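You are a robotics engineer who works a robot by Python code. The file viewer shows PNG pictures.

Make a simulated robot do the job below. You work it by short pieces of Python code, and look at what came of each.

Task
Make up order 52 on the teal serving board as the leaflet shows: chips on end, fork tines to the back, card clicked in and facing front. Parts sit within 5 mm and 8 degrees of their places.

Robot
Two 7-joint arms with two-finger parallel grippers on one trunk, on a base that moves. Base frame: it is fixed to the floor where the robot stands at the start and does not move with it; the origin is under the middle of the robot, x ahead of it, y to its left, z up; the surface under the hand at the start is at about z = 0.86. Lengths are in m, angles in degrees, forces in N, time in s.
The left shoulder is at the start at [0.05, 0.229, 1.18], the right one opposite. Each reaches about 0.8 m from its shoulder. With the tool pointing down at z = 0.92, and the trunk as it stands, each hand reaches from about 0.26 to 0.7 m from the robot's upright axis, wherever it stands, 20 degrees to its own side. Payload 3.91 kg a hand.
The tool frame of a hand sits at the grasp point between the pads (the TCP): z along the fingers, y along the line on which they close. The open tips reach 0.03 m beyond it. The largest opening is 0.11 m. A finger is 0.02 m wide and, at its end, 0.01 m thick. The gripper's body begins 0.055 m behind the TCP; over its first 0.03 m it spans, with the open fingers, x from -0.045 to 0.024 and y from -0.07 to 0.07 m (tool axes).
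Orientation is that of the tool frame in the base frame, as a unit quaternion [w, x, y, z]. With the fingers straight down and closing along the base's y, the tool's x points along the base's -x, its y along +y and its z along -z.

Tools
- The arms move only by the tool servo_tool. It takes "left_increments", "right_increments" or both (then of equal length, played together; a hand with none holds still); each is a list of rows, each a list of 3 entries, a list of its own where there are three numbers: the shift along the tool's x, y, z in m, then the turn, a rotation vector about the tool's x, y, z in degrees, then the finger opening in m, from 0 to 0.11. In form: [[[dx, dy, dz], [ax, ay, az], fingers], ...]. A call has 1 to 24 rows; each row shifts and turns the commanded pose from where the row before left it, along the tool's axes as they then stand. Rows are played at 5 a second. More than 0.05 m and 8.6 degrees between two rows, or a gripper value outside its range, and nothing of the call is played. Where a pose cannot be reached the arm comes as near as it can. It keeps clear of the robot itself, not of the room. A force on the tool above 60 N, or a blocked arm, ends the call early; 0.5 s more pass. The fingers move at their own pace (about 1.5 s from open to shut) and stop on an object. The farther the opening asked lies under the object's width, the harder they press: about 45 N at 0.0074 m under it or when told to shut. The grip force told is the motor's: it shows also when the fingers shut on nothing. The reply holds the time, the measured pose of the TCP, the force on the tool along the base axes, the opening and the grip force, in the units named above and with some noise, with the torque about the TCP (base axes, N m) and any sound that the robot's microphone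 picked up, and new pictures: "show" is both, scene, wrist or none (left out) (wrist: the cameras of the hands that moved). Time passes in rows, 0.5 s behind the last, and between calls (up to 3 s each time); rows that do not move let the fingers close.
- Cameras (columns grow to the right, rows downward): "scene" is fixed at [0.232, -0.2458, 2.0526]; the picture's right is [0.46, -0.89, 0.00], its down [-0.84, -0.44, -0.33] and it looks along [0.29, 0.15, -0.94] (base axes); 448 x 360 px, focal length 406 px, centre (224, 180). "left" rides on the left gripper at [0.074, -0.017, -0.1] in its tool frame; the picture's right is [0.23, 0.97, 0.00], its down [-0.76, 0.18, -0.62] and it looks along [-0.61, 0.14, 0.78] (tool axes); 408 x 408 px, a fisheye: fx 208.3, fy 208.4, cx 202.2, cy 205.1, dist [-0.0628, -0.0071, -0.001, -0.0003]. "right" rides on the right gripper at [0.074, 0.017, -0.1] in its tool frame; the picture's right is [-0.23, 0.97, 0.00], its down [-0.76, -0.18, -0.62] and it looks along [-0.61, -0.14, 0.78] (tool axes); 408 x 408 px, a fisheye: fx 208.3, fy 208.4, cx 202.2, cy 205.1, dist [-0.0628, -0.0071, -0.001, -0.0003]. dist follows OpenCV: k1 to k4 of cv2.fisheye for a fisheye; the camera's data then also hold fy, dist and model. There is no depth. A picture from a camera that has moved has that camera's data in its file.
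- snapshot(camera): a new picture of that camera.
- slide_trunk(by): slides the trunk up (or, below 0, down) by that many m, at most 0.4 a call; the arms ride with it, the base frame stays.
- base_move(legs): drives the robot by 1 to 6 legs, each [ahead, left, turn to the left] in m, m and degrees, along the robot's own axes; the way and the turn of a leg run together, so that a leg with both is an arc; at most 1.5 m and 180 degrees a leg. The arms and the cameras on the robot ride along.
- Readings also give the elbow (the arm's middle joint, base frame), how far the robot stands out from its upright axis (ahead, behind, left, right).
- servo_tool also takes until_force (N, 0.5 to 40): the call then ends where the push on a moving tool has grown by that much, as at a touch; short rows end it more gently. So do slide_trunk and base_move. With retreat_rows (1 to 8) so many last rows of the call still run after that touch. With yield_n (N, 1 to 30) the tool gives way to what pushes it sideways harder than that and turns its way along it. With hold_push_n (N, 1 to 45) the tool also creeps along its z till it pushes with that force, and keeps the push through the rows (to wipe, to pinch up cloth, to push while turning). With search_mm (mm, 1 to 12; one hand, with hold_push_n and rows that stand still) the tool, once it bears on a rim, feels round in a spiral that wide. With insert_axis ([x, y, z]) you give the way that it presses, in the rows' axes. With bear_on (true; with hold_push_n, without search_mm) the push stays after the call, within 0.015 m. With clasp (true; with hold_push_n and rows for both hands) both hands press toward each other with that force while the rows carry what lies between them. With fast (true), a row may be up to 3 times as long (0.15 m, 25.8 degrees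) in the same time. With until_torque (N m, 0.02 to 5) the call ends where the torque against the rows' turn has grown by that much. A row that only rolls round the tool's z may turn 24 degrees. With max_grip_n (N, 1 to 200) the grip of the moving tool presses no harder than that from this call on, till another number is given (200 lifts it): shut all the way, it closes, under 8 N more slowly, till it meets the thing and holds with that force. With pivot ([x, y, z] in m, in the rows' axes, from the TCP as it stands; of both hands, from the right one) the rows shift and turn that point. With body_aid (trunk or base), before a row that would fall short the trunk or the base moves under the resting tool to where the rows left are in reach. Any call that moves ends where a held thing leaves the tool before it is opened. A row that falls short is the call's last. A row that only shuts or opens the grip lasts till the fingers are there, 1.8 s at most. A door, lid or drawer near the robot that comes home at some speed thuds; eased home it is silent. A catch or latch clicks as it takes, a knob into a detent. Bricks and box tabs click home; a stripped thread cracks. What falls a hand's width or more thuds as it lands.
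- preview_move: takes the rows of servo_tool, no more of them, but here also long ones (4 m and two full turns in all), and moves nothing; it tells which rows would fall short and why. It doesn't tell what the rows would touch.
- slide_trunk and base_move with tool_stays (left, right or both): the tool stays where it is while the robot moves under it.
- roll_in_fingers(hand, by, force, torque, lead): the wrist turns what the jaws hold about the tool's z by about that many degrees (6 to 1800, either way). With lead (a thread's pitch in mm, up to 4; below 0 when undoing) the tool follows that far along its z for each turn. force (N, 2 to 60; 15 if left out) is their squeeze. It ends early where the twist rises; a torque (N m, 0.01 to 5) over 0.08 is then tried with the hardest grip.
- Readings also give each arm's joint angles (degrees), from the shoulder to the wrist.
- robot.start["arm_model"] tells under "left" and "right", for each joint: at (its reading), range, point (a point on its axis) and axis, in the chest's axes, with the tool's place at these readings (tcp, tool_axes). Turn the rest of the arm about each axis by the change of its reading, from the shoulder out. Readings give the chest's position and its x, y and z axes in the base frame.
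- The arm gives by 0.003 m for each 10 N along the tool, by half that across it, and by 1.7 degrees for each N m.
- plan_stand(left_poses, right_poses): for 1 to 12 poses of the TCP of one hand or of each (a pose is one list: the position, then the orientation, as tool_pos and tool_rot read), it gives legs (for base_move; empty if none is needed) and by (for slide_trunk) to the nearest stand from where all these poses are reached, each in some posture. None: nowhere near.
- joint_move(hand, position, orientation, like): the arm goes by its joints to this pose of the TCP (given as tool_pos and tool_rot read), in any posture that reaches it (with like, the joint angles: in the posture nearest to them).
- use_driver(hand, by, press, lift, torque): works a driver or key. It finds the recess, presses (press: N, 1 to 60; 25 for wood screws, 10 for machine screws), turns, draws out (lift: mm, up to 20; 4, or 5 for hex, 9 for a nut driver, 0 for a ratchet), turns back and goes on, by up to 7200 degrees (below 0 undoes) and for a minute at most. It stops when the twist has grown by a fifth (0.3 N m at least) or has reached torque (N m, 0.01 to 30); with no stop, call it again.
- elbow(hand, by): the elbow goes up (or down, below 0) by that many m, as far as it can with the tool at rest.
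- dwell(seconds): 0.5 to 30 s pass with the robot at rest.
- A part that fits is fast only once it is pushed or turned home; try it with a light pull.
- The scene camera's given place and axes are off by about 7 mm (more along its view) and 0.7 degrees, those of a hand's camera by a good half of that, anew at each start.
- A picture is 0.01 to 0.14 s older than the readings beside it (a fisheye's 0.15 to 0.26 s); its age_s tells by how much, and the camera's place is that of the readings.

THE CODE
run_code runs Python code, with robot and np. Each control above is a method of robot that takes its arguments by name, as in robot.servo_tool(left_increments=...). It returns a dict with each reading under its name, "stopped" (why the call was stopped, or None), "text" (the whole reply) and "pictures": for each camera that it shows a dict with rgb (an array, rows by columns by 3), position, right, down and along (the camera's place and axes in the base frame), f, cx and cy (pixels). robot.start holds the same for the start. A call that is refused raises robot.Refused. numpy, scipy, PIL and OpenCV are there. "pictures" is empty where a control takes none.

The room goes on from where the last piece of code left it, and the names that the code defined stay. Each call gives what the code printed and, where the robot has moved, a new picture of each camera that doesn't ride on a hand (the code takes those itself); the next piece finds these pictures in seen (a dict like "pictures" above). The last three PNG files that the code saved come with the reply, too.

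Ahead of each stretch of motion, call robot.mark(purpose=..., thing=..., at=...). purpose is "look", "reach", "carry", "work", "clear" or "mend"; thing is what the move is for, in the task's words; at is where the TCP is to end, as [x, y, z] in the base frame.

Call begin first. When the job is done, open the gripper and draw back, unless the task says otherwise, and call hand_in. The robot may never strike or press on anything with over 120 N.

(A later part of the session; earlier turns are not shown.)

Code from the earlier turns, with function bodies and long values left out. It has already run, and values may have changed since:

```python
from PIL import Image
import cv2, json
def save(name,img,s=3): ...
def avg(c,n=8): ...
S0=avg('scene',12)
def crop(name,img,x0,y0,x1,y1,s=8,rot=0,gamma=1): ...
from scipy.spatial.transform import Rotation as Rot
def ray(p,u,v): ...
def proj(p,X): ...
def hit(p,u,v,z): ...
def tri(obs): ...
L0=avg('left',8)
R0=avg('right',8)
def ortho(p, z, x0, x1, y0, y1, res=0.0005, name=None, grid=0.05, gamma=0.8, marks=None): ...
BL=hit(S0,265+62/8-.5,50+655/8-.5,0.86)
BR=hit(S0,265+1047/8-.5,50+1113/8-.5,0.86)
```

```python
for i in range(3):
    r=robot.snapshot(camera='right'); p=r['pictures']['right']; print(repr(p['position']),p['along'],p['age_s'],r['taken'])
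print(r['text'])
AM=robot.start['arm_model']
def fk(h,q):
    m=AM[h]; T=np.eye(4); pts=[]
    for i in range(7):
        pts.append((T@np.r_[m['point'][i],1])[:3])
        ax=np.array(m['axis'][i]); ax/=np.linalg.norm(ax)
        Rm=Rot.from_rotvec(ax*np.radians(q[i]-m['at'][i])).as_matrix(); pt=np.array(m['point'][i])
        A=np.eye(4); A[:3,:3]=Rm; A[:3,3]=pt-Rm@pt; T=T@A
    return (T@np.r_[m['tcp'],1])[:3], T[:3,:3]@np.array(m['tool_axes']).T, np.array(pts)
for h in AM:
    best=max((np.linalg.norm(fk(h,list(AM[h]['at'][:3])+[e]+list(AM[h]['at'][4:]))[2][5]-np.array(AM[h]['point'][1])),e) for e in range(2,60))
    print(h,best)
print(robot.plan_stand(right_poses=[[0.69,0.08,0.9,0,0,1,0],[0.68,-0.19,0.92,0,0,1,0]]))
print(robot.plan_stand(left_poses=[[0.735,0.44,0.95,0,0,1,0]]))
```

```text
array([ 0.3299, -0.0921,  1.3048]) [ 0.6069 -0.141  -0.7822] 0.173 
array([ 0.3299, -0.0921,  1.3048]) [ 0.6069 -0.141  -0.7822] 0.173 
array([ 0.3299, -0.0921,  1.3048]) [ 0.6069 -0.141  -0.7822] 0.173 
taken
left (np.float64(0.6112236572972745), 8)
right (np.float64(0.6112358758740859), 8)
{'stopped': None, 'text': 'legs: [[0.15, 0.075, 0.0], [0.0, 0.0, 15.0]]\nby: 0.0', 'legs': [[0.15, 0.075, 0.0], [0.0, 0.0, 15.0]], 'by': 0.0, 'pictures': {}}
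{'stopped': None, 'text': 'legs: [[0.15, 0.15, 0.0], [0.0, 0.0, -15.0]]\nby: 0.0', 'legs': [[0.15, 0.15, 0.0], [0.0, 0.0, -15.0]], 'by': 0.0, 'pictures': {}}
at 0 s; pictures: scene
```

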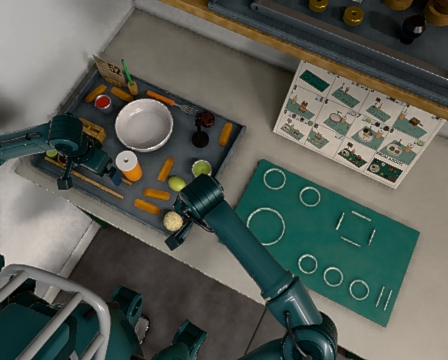

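```python
from scipy.spatial.transform import Slerp
R_DOWN=np.array([[-1,0,0],[0,1,0],[0,0,-1.]])
def Rz(a): return Rot.from_euler('z',a,degrees=True).as_matrix()
def Ry(a): return Rot.from_euler('y',a,degrees=True).as_matrix()
def Rx(a): return Rot.from_euler('x',a,degrees=True).as_matrix()
def RT(yaw=0,pitch=0,roll=0):
    # pitch>0: fingers tilt ahead (along heading yaw); roll>0: fingers tilt to the left
    return Rz(yaw)@Ry(-pitch)@Rx(roll)@R_DOWN
def q2R(q): return Rot.from_quat([q[1],q[2],q[3],q[0]]).as_matrix()
def R2q(R): 
    q=Rot.from_matrix(R).as_quat(); return [float(q[3]),float(q[0]),float(q[1]),float(q[2])]
ST=dict(robot.start); WID={'left':0.11,'right':0.11}; LOG=[]
def upd(r):
    for k,v in r.items():
        if k not in('pictures',): ST[k]=v
    LOG.append({k:v for k,v in r.items() if k!='pictures'})
    return r
def cur(h): return np.array(ST[h+'_tool_pos'],float), q2R(ST[h+'_tool_rot'])
def show(r=None,hs=('left','right')):
    print('t',ST['time_s'],'stopped',ST['stopped'],'base',ST.get('robot x, y, heading'),'chest',ST.get('chest position'))
    for h in hs:
        p,R=cur(h); print(' ',h,p,'z',R[:,2].round(3),'y',R[:,1].round(3),'w',ST[h+'_width'],'g',ST[h+'_gripper_force'],'F',ST[h+'_wrist_force'],'T',ST[h+'_ft_torque'],'\n    q',ST[h+'_joint angles'],'elb',ST[h+'_elbow'])
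    known=set(robot.start.keys())
    if r is not None:
        for k in r:
            if k not in known: print('  ',k,r[k])
def plan(h,wps,v=0.045,w=7.5,blend=0.04,start=None,w0=None,ease=True,n=None):
    """wps: list of (p,R,width); None keeps the last. Gives dense poses, one a row."""
    p0,R0_=start if start is not None else cur(h)
    Ps=[p0];Rs=[R0_];Ws=[WID[h] if w0 is None else w0]
    for wp in wps:
        wp=list(wp)+[None]*(3-len(wp))
        Ps.append(np.array(wp[0],float) if wp[0] is not None else Ps[-1]); Rs.append(wp[1] if wp[1] is not None else Rs[-1]); Ws.append(wp[2] if wp[2] is not None else Ws[-1])
    Ps=np.array(Ps); rots=Rot.from_matrix(np.array(Rs))
    L=np.linalg.norm(np.diff(Ps,axis=0),axis=1); A=np.degrees((rots[:-1].inv()*rots[1:]).magnitude())
    cost=np.maximum(np.maximum(L/v,A/w),1e-3); s=np.r_[0,np.cumsum(cost)]; tot=s[-1]
    sl=Slerp(s,rots)
    def lin(t): return np.array([np.interp(t,s,Ps[:,k]) for k in range(3)])
    def pos(t):
        for i in range(1,len(s)-1):
            b0=min(blend/max(L[i-1],1e-9),0.5)*cost[i-1]; b1=min(blend/max(L[i],1e-9),0.5)*cost[i]
            if s[i]-b0<t<s[i]+b1:
                u=(t-(s[i]-b0))/(b0+b1); return (1-u)**2*lin(s[i]-b0)+2*u*(1-u)*Ps[i]+u*u*lin(s[i]+b1)
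        return lin(t)
    N=n or max(1,int(np.ceil(tot+(1.6 if ease and tot>1 else 0))))
    while True:
        sp=np.ones(N)
        if ease and N>=3: sp[0]=0.55; sp[-1]=0.35; 
        if ease and N>=5: sp[-2]=0.75
        ts=np.minimum(np.cumsum(sp)/sp.sum()*tot,tot)
        out=[(pos(t),sl([t]).as_matrix()[0],float(Ws[min(np.searchsorted(s,t-1e-9),len(Ws)-1)])) for t in ts]
        pp=[p0]+[o[0] for o in out]; rr=Rot.from_matrix(np.array([R0_]+[o[1] for o in out]))
        if np.linalg.norm(np.diff(pp,axis=0),axis=1).max()<0.0495 and np.degrees((rr[:-1].inv()*rr[1:]).magnitude()).max()<8.5: return out
        N+=1
def rows_of(h,poses,start=None):
    p,R=start if start is not None else cur(h); rows=[]
    for P_,R_,w_ in poses:
        rows.append([[float(x) for x in R.T@(P_-p)],[float(x) for x in np.degrees(Rot.from_matrix(R.T@R_).as_rotvec())],float(np.clip(w_,0,0.11))]); p,R=P_,R_
    return rows
def prev(h,wps,**k):
    ps=plan(h,wps,**k); rows=rows_of(h,ps)
    if len(rows)>24:
        idx=np.unique(np.round(np.linspace(0,len(ps)-1,24)).astype(int)); rows=rows_of(h,[ps[i] for i in idx])
    r=robot.preview_move(**{h+'_increments':rows}); print(len(ps),'rows;',r['text']); return r
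def play(pl,**kw):
    """pl: dict hand->poses"""
    N=max(len(x) for x in pl.values()); pl={h:list(x)+[x[-1]]*(N-len(x)) for h,x in pl.items()}
    nch=int(np.ceil(N/24)); cuts=np.round(np.linspace(0,N,nch+1)).astype(int)
    for a,b in zip(cuts[:-1],cuts[1:]):
        args={h+'_increments':rows_of(h,x[a:b]) for h,x in pl.items()}
        r=upd(robot.servo_tool(**args,**kw))
        for h in pl: WID[h]=pl[h][b-1][2]
        if r['stopped']: print('STOPPED',r['stopped']); break
    return r
def go(h,wps,v=0.045,w=7.5,blend=0.04,ease=True,n=None,**kw):
    return play({h:plan(h,wps,v=v,w=w,blend=blend,ease=ease,n=n)},**kw)
PICS={}
def snap(c,name=None,n=1):
    p=avg(c,n) if n>1 else robot.snapshot(camera=c)['pictures'][c]
    p=dict(p); p['cam']=c
    if c!='scene': p['tcp']=cur(c); p['width']=ST[c+'_width']
    if name: PICS[name]=p
    return p
def view(p,name,s=3,gamma=0.85):
    a=np.asarray(p['rgb'],float)
    crop(name,a,0,0,a.shape[1],a.shape[0],s,gamma=gamma)
for nm,p,c in [('S0',S0,'scene'),('L0',L0,'left'),('R0',R0,'right')]: p['cam']=c; PICS[nm]=p
a=robot.snapshot(camera='right')['pictures']['right']['rgb'].astype(float); b=robot.snapshot(camera='right')['pictures']['right']['rgb'].astype(float); print('noise',np.std(a-b))
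prev('right',[([0.665,-0.34,1.10],RT(0,48))])
```

```text
noise 1.1368343649839197
10 rows; every row is in reach
at 0 s; pictures: scene
```

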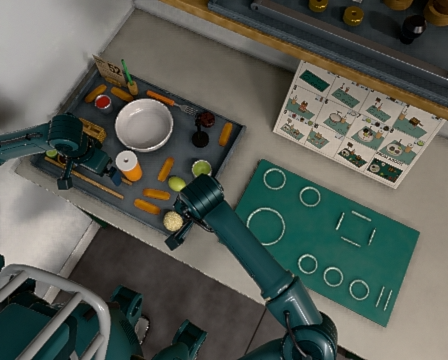

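```python
robot.mark(purpose='look',thing='leaflet',at=[0.665,-0.34,1.10])
r=go('right',[([0.665,-0.34,1.10],RT(0,48))]); show(r)
p=snap('right','R1',6)
crop('a.png',p['rgb'][::-1,::-1],0,0,408,408,3,gamma=0.85)
S1=snap('scene','S1',8)
```

```text
t 2.5 stopped None base [0.0039, 0.0017, -0.3] chest [-0.0001, 0.0001, 1.1795]
  left [0.4121 0.2131 1.1331] z [ 0.  0. -1.] y [0. 1. 0.] w 0.1102 g 0.0 F [-0.3, -0.1, -0.4] T [-0.01, 0.01, -0.02] 
    q [93.3, 48.0, -66.8, 108.3, 100.9, -113.5, 63.2] elb [0.2678, 0.4467, 1.1996]
  right [ 0.6648 -0.3395  1.0991] z [ 0.745  0.003 -0.667] y [-0.003  1.     0.001] w 0.1101 g 0.1 F [0.1, 0.0, 0.7] T [-0.04, -0.01, -0.01] 
    q [104.1, 52.4, -103.0, 81.4, -109.0, 48.5, -141.3] elb [0.2497, -0.4621, 1.2234]
   right joints allow a turn about the tool's z of [320.0, -30.0]
at 3 s; pictures: scene, a.png
```

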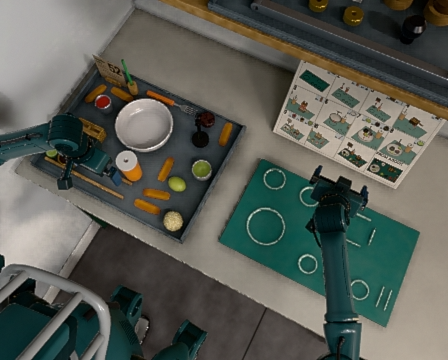

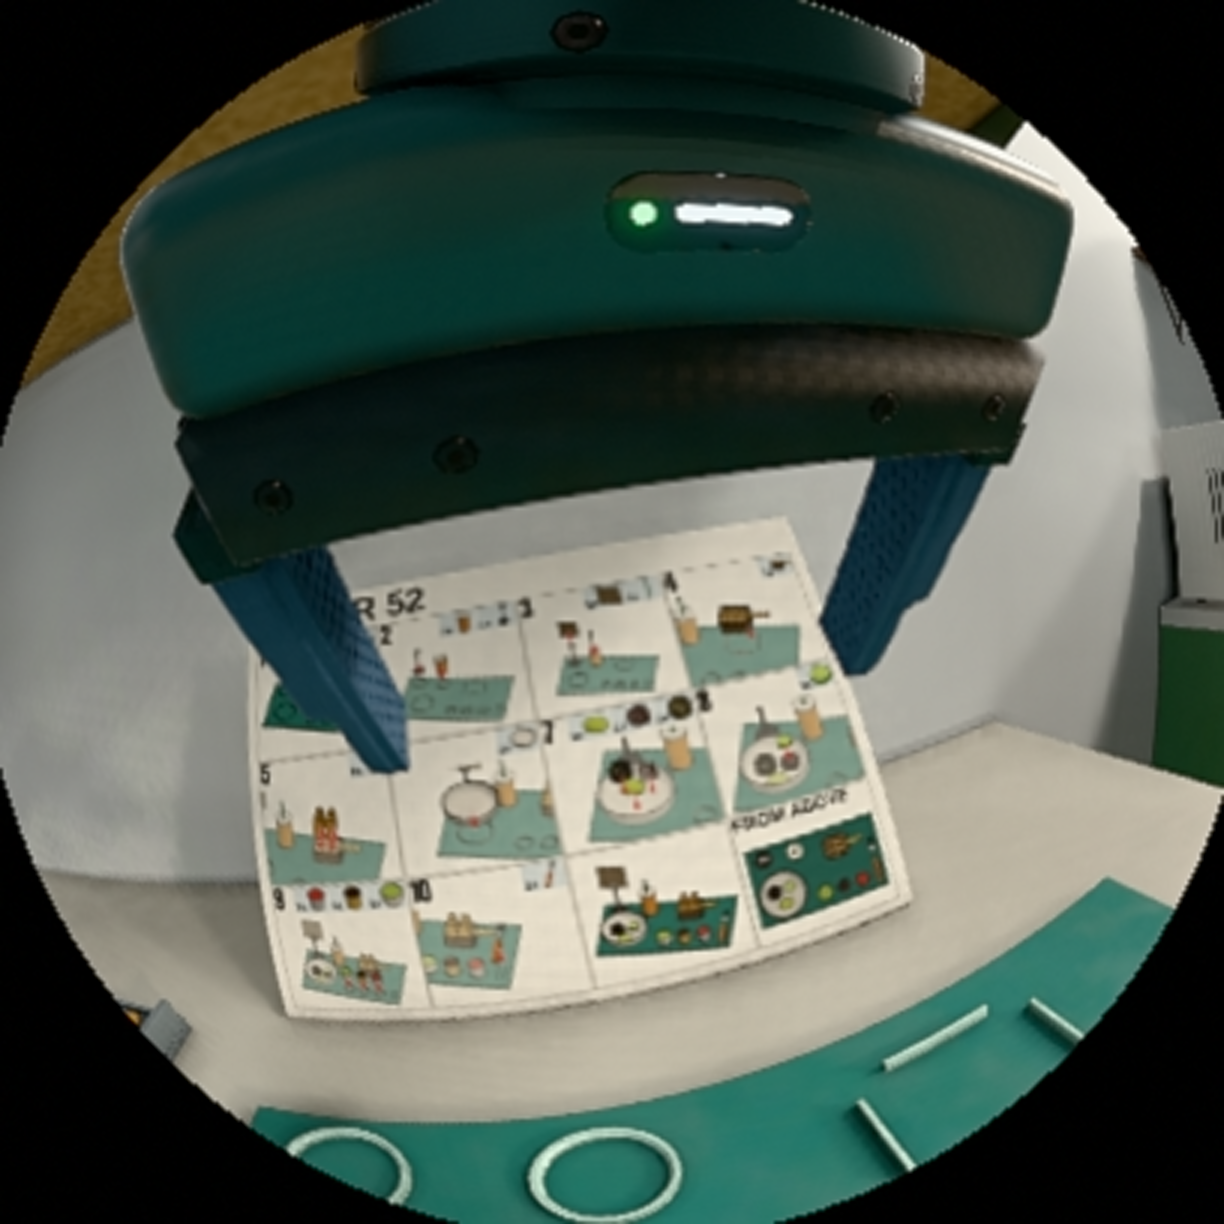

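```python
p=PICS['R1']
for (u,v) in [(30,378),(125,322)]:
    d=ray(p,407-(u/3-.33),407-(v/3-.33)); o=p['position']; print('shelf back edge',o+d*(1.05-o[0])/d[0])
for (u,v) in [(100,878),(950,738),(1000,722)]:
    print('wall foot',hit(p,407-(u/3-.33),407-(v/3-.33),0.86))
robot.mark(purpose='look',thing='leaflet',at=[0.795,-0.37,1.10])
r=upd(robot.base_move(legs=[[0.13,-0.03,0]])); show(r)
p=snap('right','R2',8); l=snap('left','L2',8); S2=snap('scene','S2',8)
def leaf(p,name,s0=0,s1=0.44,t0=0,t1=0.32,res=0.0003,gamma=1.0):
    O=np.array([0.823,-0.105,0.86]); ex=np.array([0,-1,0.]); ey=np.array([0.51,0,0.86])
    ss=np.arange(s0,s1,res); tt=np.arange(t1,t0,-res)
    X=O+tt[:,None,None]*ey+ss[None,:,None]*ex
    uv=proj(p,X).astype(np.float32)
    a=cv2.remap(np.asarray(p['rgb'],np.float32),uv[...,0],uv[...,1],cv2.INTER_LANCZOS4)
    a=255*(np.clip(a,0,255)/255)**gamma
    if name: Image.fromarray(a.astype(np.uint8)).save(name)
    return a
leaf(p,'a.png',-0.01,0.45,-0.02,0.32)
crop('b.png',l['rgb'][::-1,::-1],0,0,408,408,3,gamma=0.85)
```

```text
shelf back edge [1.05  0.276 1.481]
shelf back edge [1.05   0.0806 1.472 ]
wall foot [1.0659 0.2809 0.86  ]
wall foot [ 1.0737 -0.7453  0.86  ]
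wall foot [ 1.0614 -0.8191  0.86  ]
t 3.7 stopped None base [0.1324, -0.0276, -0.1] chest [0.1335, -0.0317, 1.1796]
  left [0.5457 0.1797 1.1325] z [-0.006  0.002 -1.   ] y [0.    1.    0.002] w 0.1102 g 0.0 F [0.1, -1.5, -0.1] T [0.04, 0.05, -0.02] 
    q [93.3, 47.9, -66.8, 108.2, 100.9, -113.5, 63.1] elb [0.4025, 0.4162, 1.1991]
  right [ 0.7973 -0.3705  1.0972] z [ 0.742  0.    -0.67 ] y [0. 1. 0.] w 0.1101 g 0.0 F [0.7, 0.1, 0.1] T [0.01, 0.04, 0.0] 
    q [104.2, 52.4, -103.0, 81.4, -108.9, 48.6, -141.3] elb [0.3802, -0.4903, 1.225]
at 4 s; pictures: scene, a.png, b.png
```

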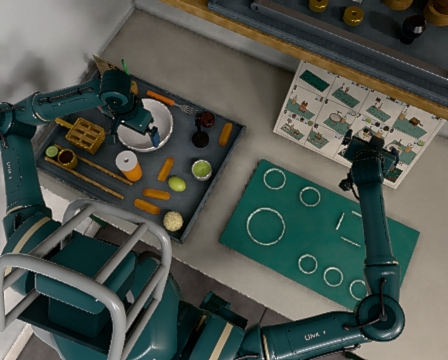

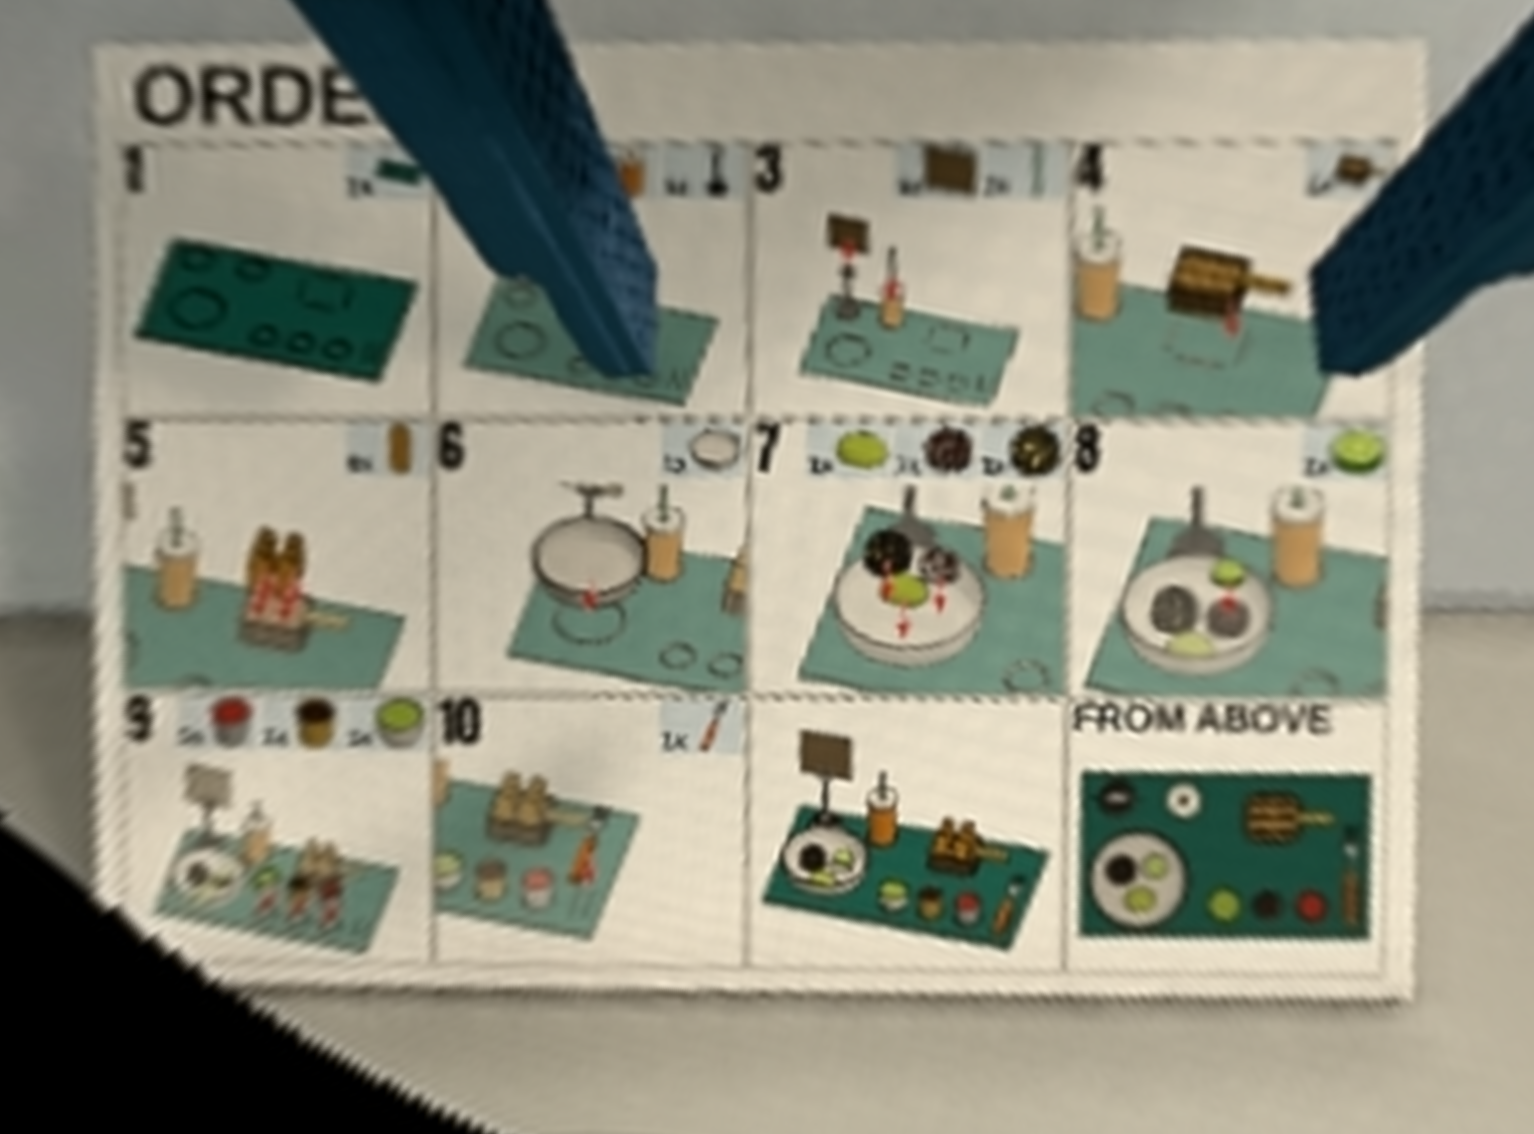

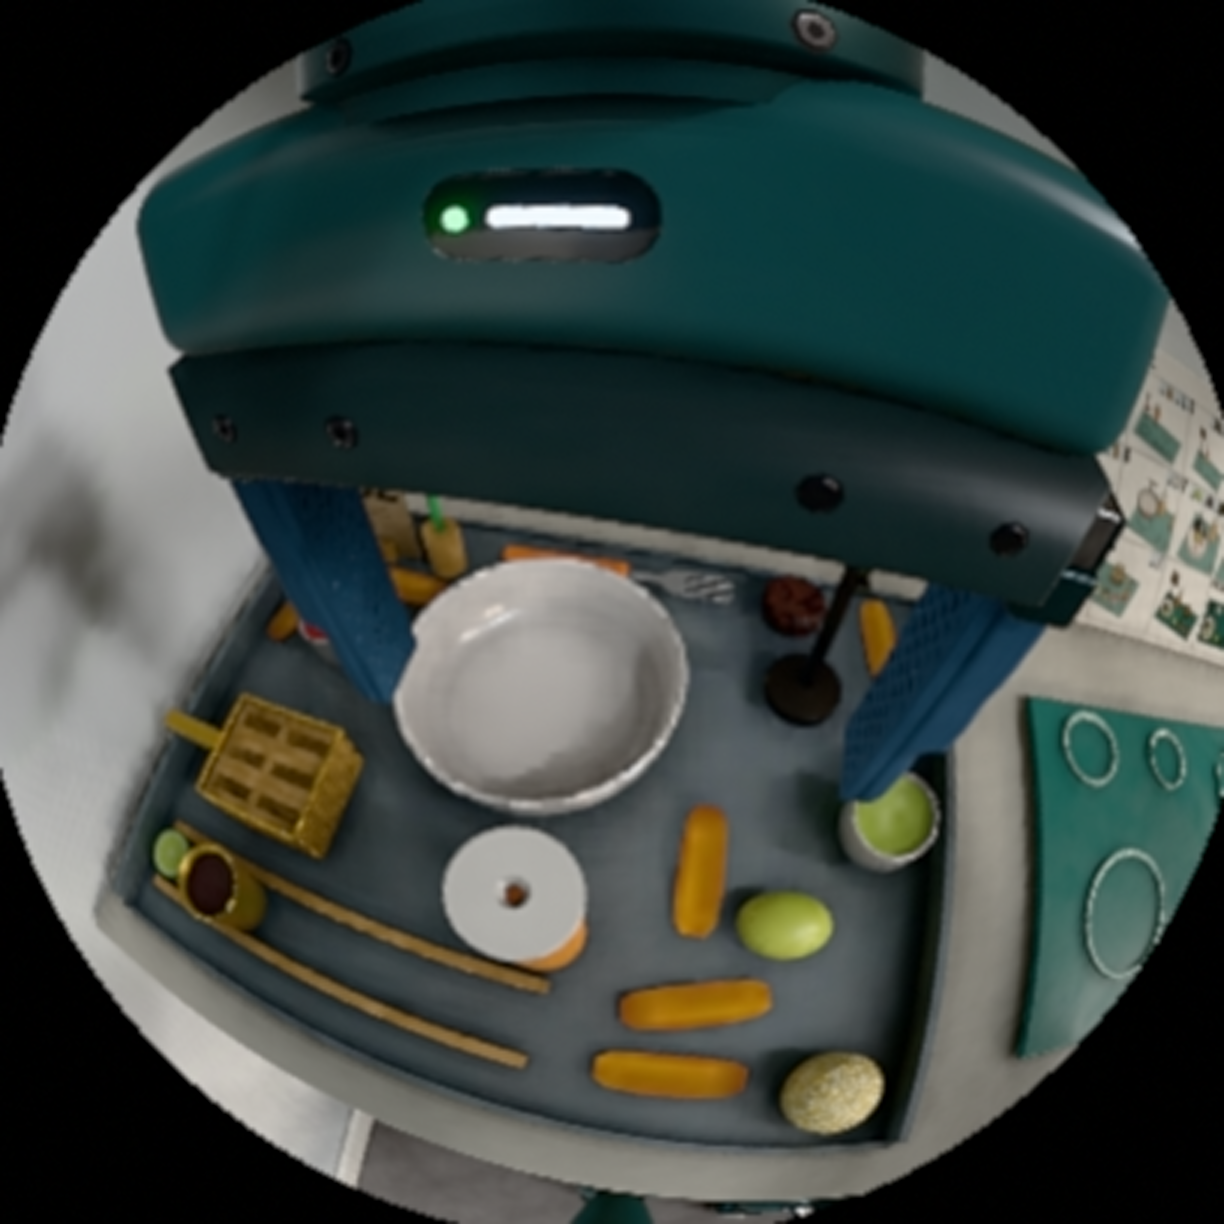

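```python
def lp(px,py,s0=-0.01,t1=0.32,res=0.0003):
    O=np.array([0.823,-0.105,0.86]); ex=np.array([0,-1,0.]); ey=np.array([0.51,0,0.86])
    return O+(t1-py*res)*ey+(s0+px*res)*ex
R1=PICS['R1'];R2=PICS['R2']
def un(u,v): return 407-(u/3-1/3),407-(v/3-1/3)
for nm,a,b,s in [('BR',(1413,1000),(912,905),(265+1047/8-.5,50+1113/8-.5)),('TR',(1425,40),(785,517),None),('BL',(95,985),(288,1017),(265+62/8-.5,50+655/8-.5))]:
    uv=proj(R2,lp(*a)); ob=[(R2,*uv),(R1,*un(*b))]
    print(nm,tri(ob), tri(ob+[(S0,*s)]) if s else '')
n=np.array([-0.86,0,0.51]); 
Rl=RT(0,59); C=np.array([0.862,-0.445,0.915])+0.16*n
T=C-Rl@np.array([0.074,0.017,-0.1]); print(C,T)
prev('right',[(T,Rl)])
crop('a.png',S2['rgb'],20,100,160,240,9,gamma=0.8)
```

```text
BR (array([ 0.8606, -0.5462,  0.8363]), array([0.0016, 0.0016])) (array([ 0.836 , -0.5316,  0.8567]), array([0.0093, 0.0036, 0.0111]))
TR (array([ 1.0055, -0.537 ,  1.1248]), array([0.0014, 0.0014])) 
BL (array([ 0.859 , -0.0901,  0.8463]), array([0.0011, 0.0011])) (array([ 0.8291, -0.115 ,  0.8712]), array([0.0115, 0.002 , 0.0102]))
[ 0.7244 -0.445   0.9966] [ 0.8482 -0.462   1.0085]
5 rows; every row is in reach
at 4 s; pictures: scene, a.png
```

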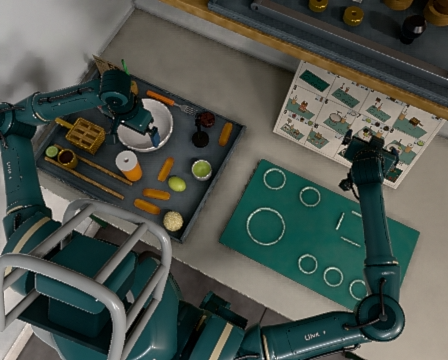

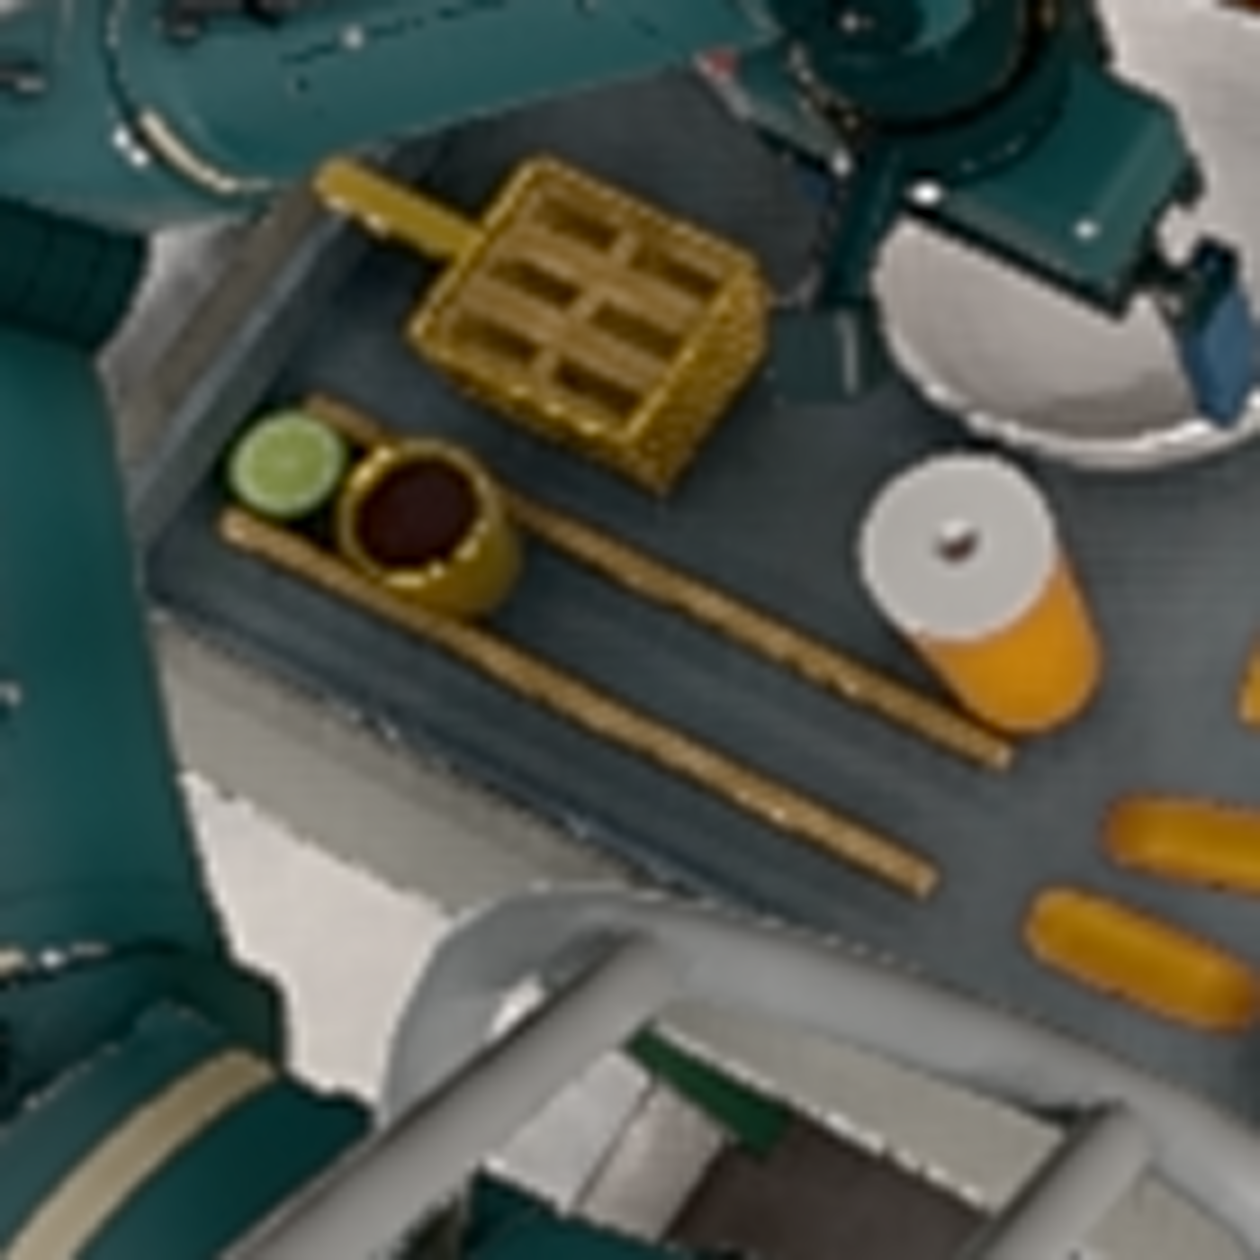

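```python
C=np.array([0.862,-0.445,0.915])+0.145*n
T=C-Rl@np.array([0.074,0.017,-0.1])
robot.mark(purpose='look',thing='leaflet',at=T.tolist())
r=go('right',[(T,Rl)],v=0.03); show(r,['right'])
p=snap('right','R3',12)
crop('a.png',p['rgb'][::-1,::-1],0,130,408,408,4,gamma=0.85)
leaf(p,'b.png',0.19,0.43,0.0,0.21,0.00017,gamma=0.85)
S3=snap('scene','S3',8)
```

```text
t 5.6 stopped None base [0.1324, -0.0276, -0.1] chest [0.1325, -0.0311, 1.1783]
  right [ 0.8601 -0.4613  1.0035] z [ 0.858 -0.004 -0.514] y [0.004 1.    0.   ] w 0.1101 g 0.0 F [0.1, 0.8, -0.2] T [0.0, 0.03, 0.01] 
    q [87.1, 47.8, -101.9, 55.1, -101.7, 19.4, -159.2] elb [0.4059, -0.4771, 1.1641]
   right joints allow a turn about the tool's z of [350.0, -10.0]
at 6 s; pictures: scene, a.png, b.png
```

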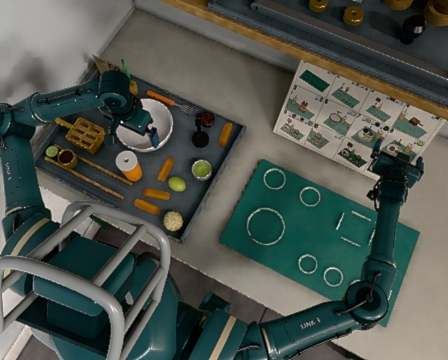

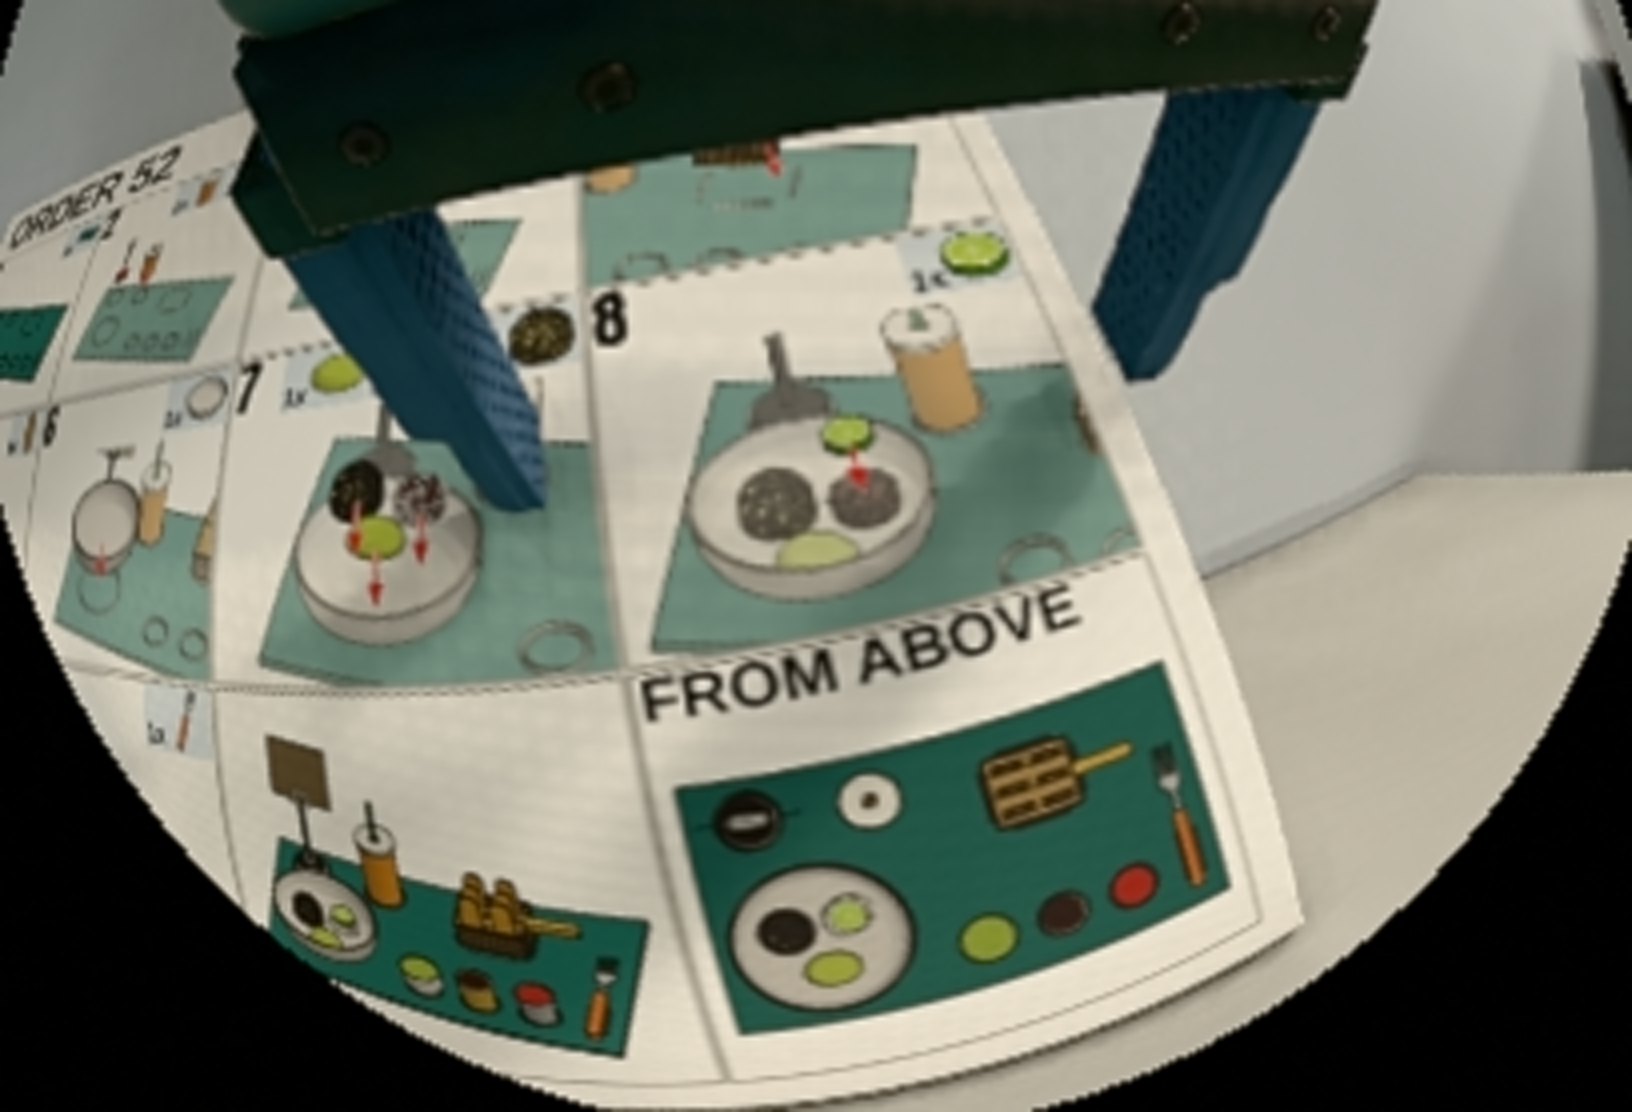

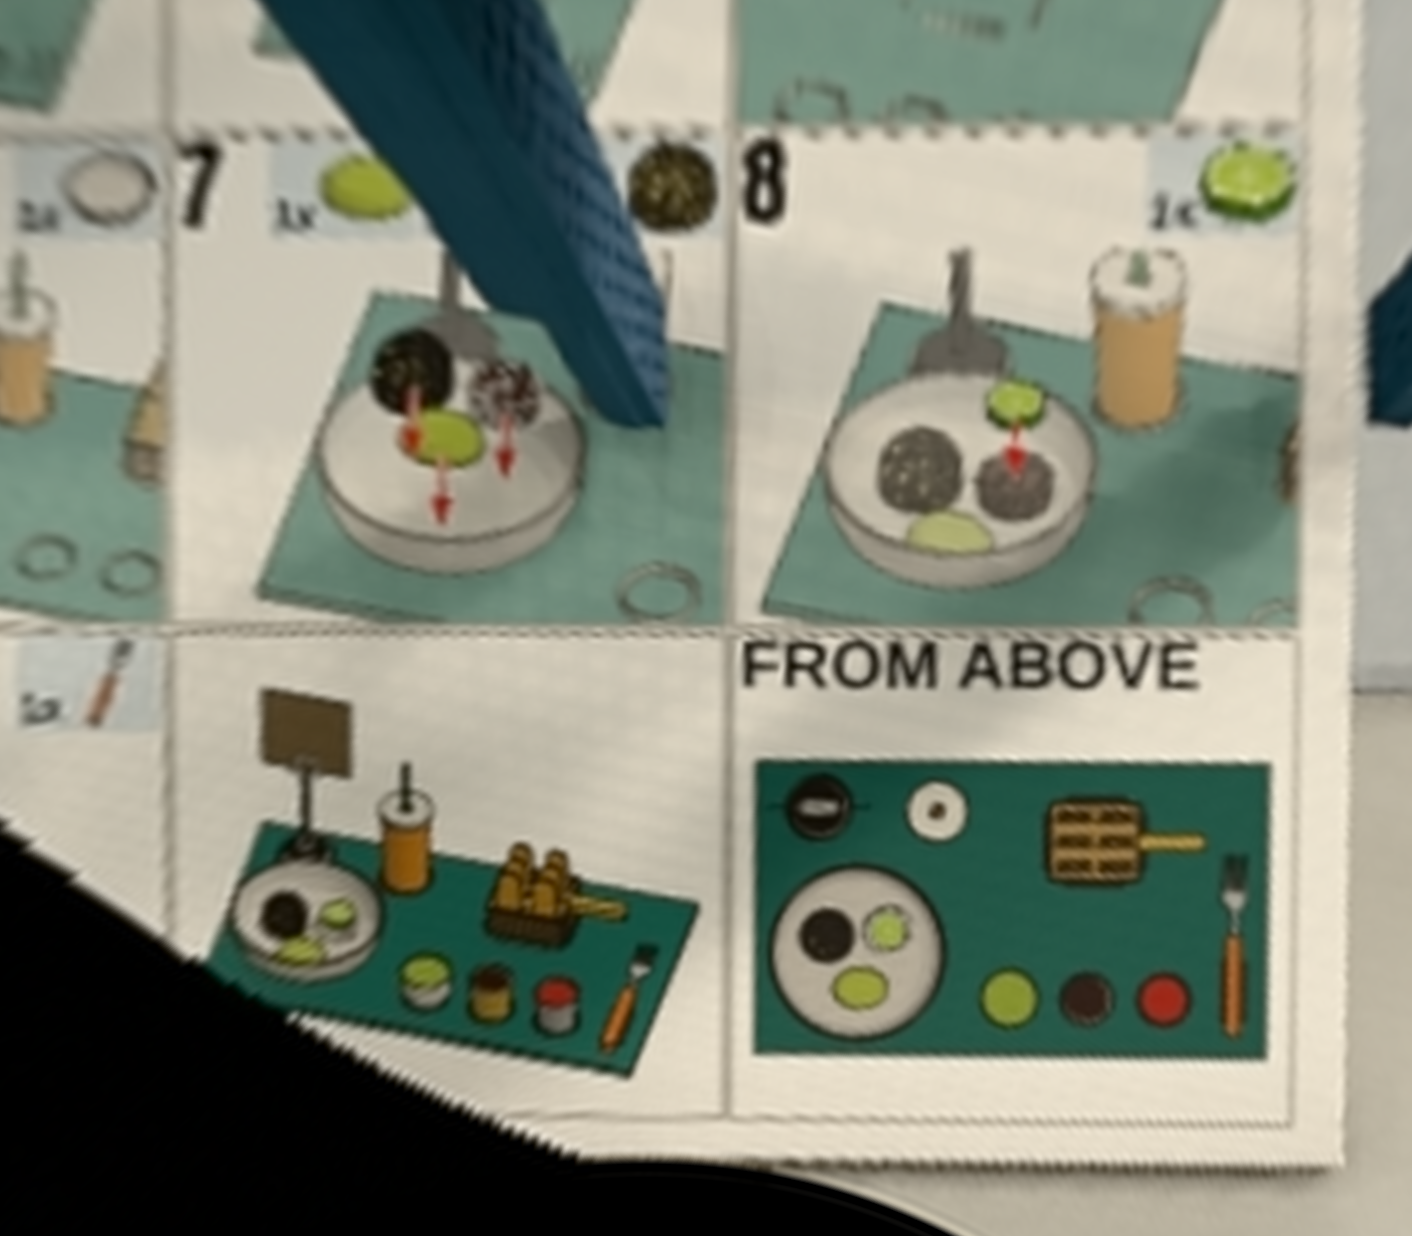

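```python
R3=PICS['R3']
A=leaf(R3,None,0.30,0.42,0.01,0.09,0.00008)
Image.fromarray((255*(A/255)**0.8).astype(np.uint8)).save('a.png')
A2=leaf(R3,None,0.21,0.32,0.01,0.105,0.00009)
Image.fromarray((255*(A2/255)**0.7).astype(np.uint8)).save('b.png')
A3=leaf(R2,None,0.01,0.33,0.10,0.285,0.0002)
Image.fromarray((255*(A3/255)**0.85).astype(np.uint8)).save('c.png')
```

```text
at 6 s; pictures: a.png, b.png, c.png
```

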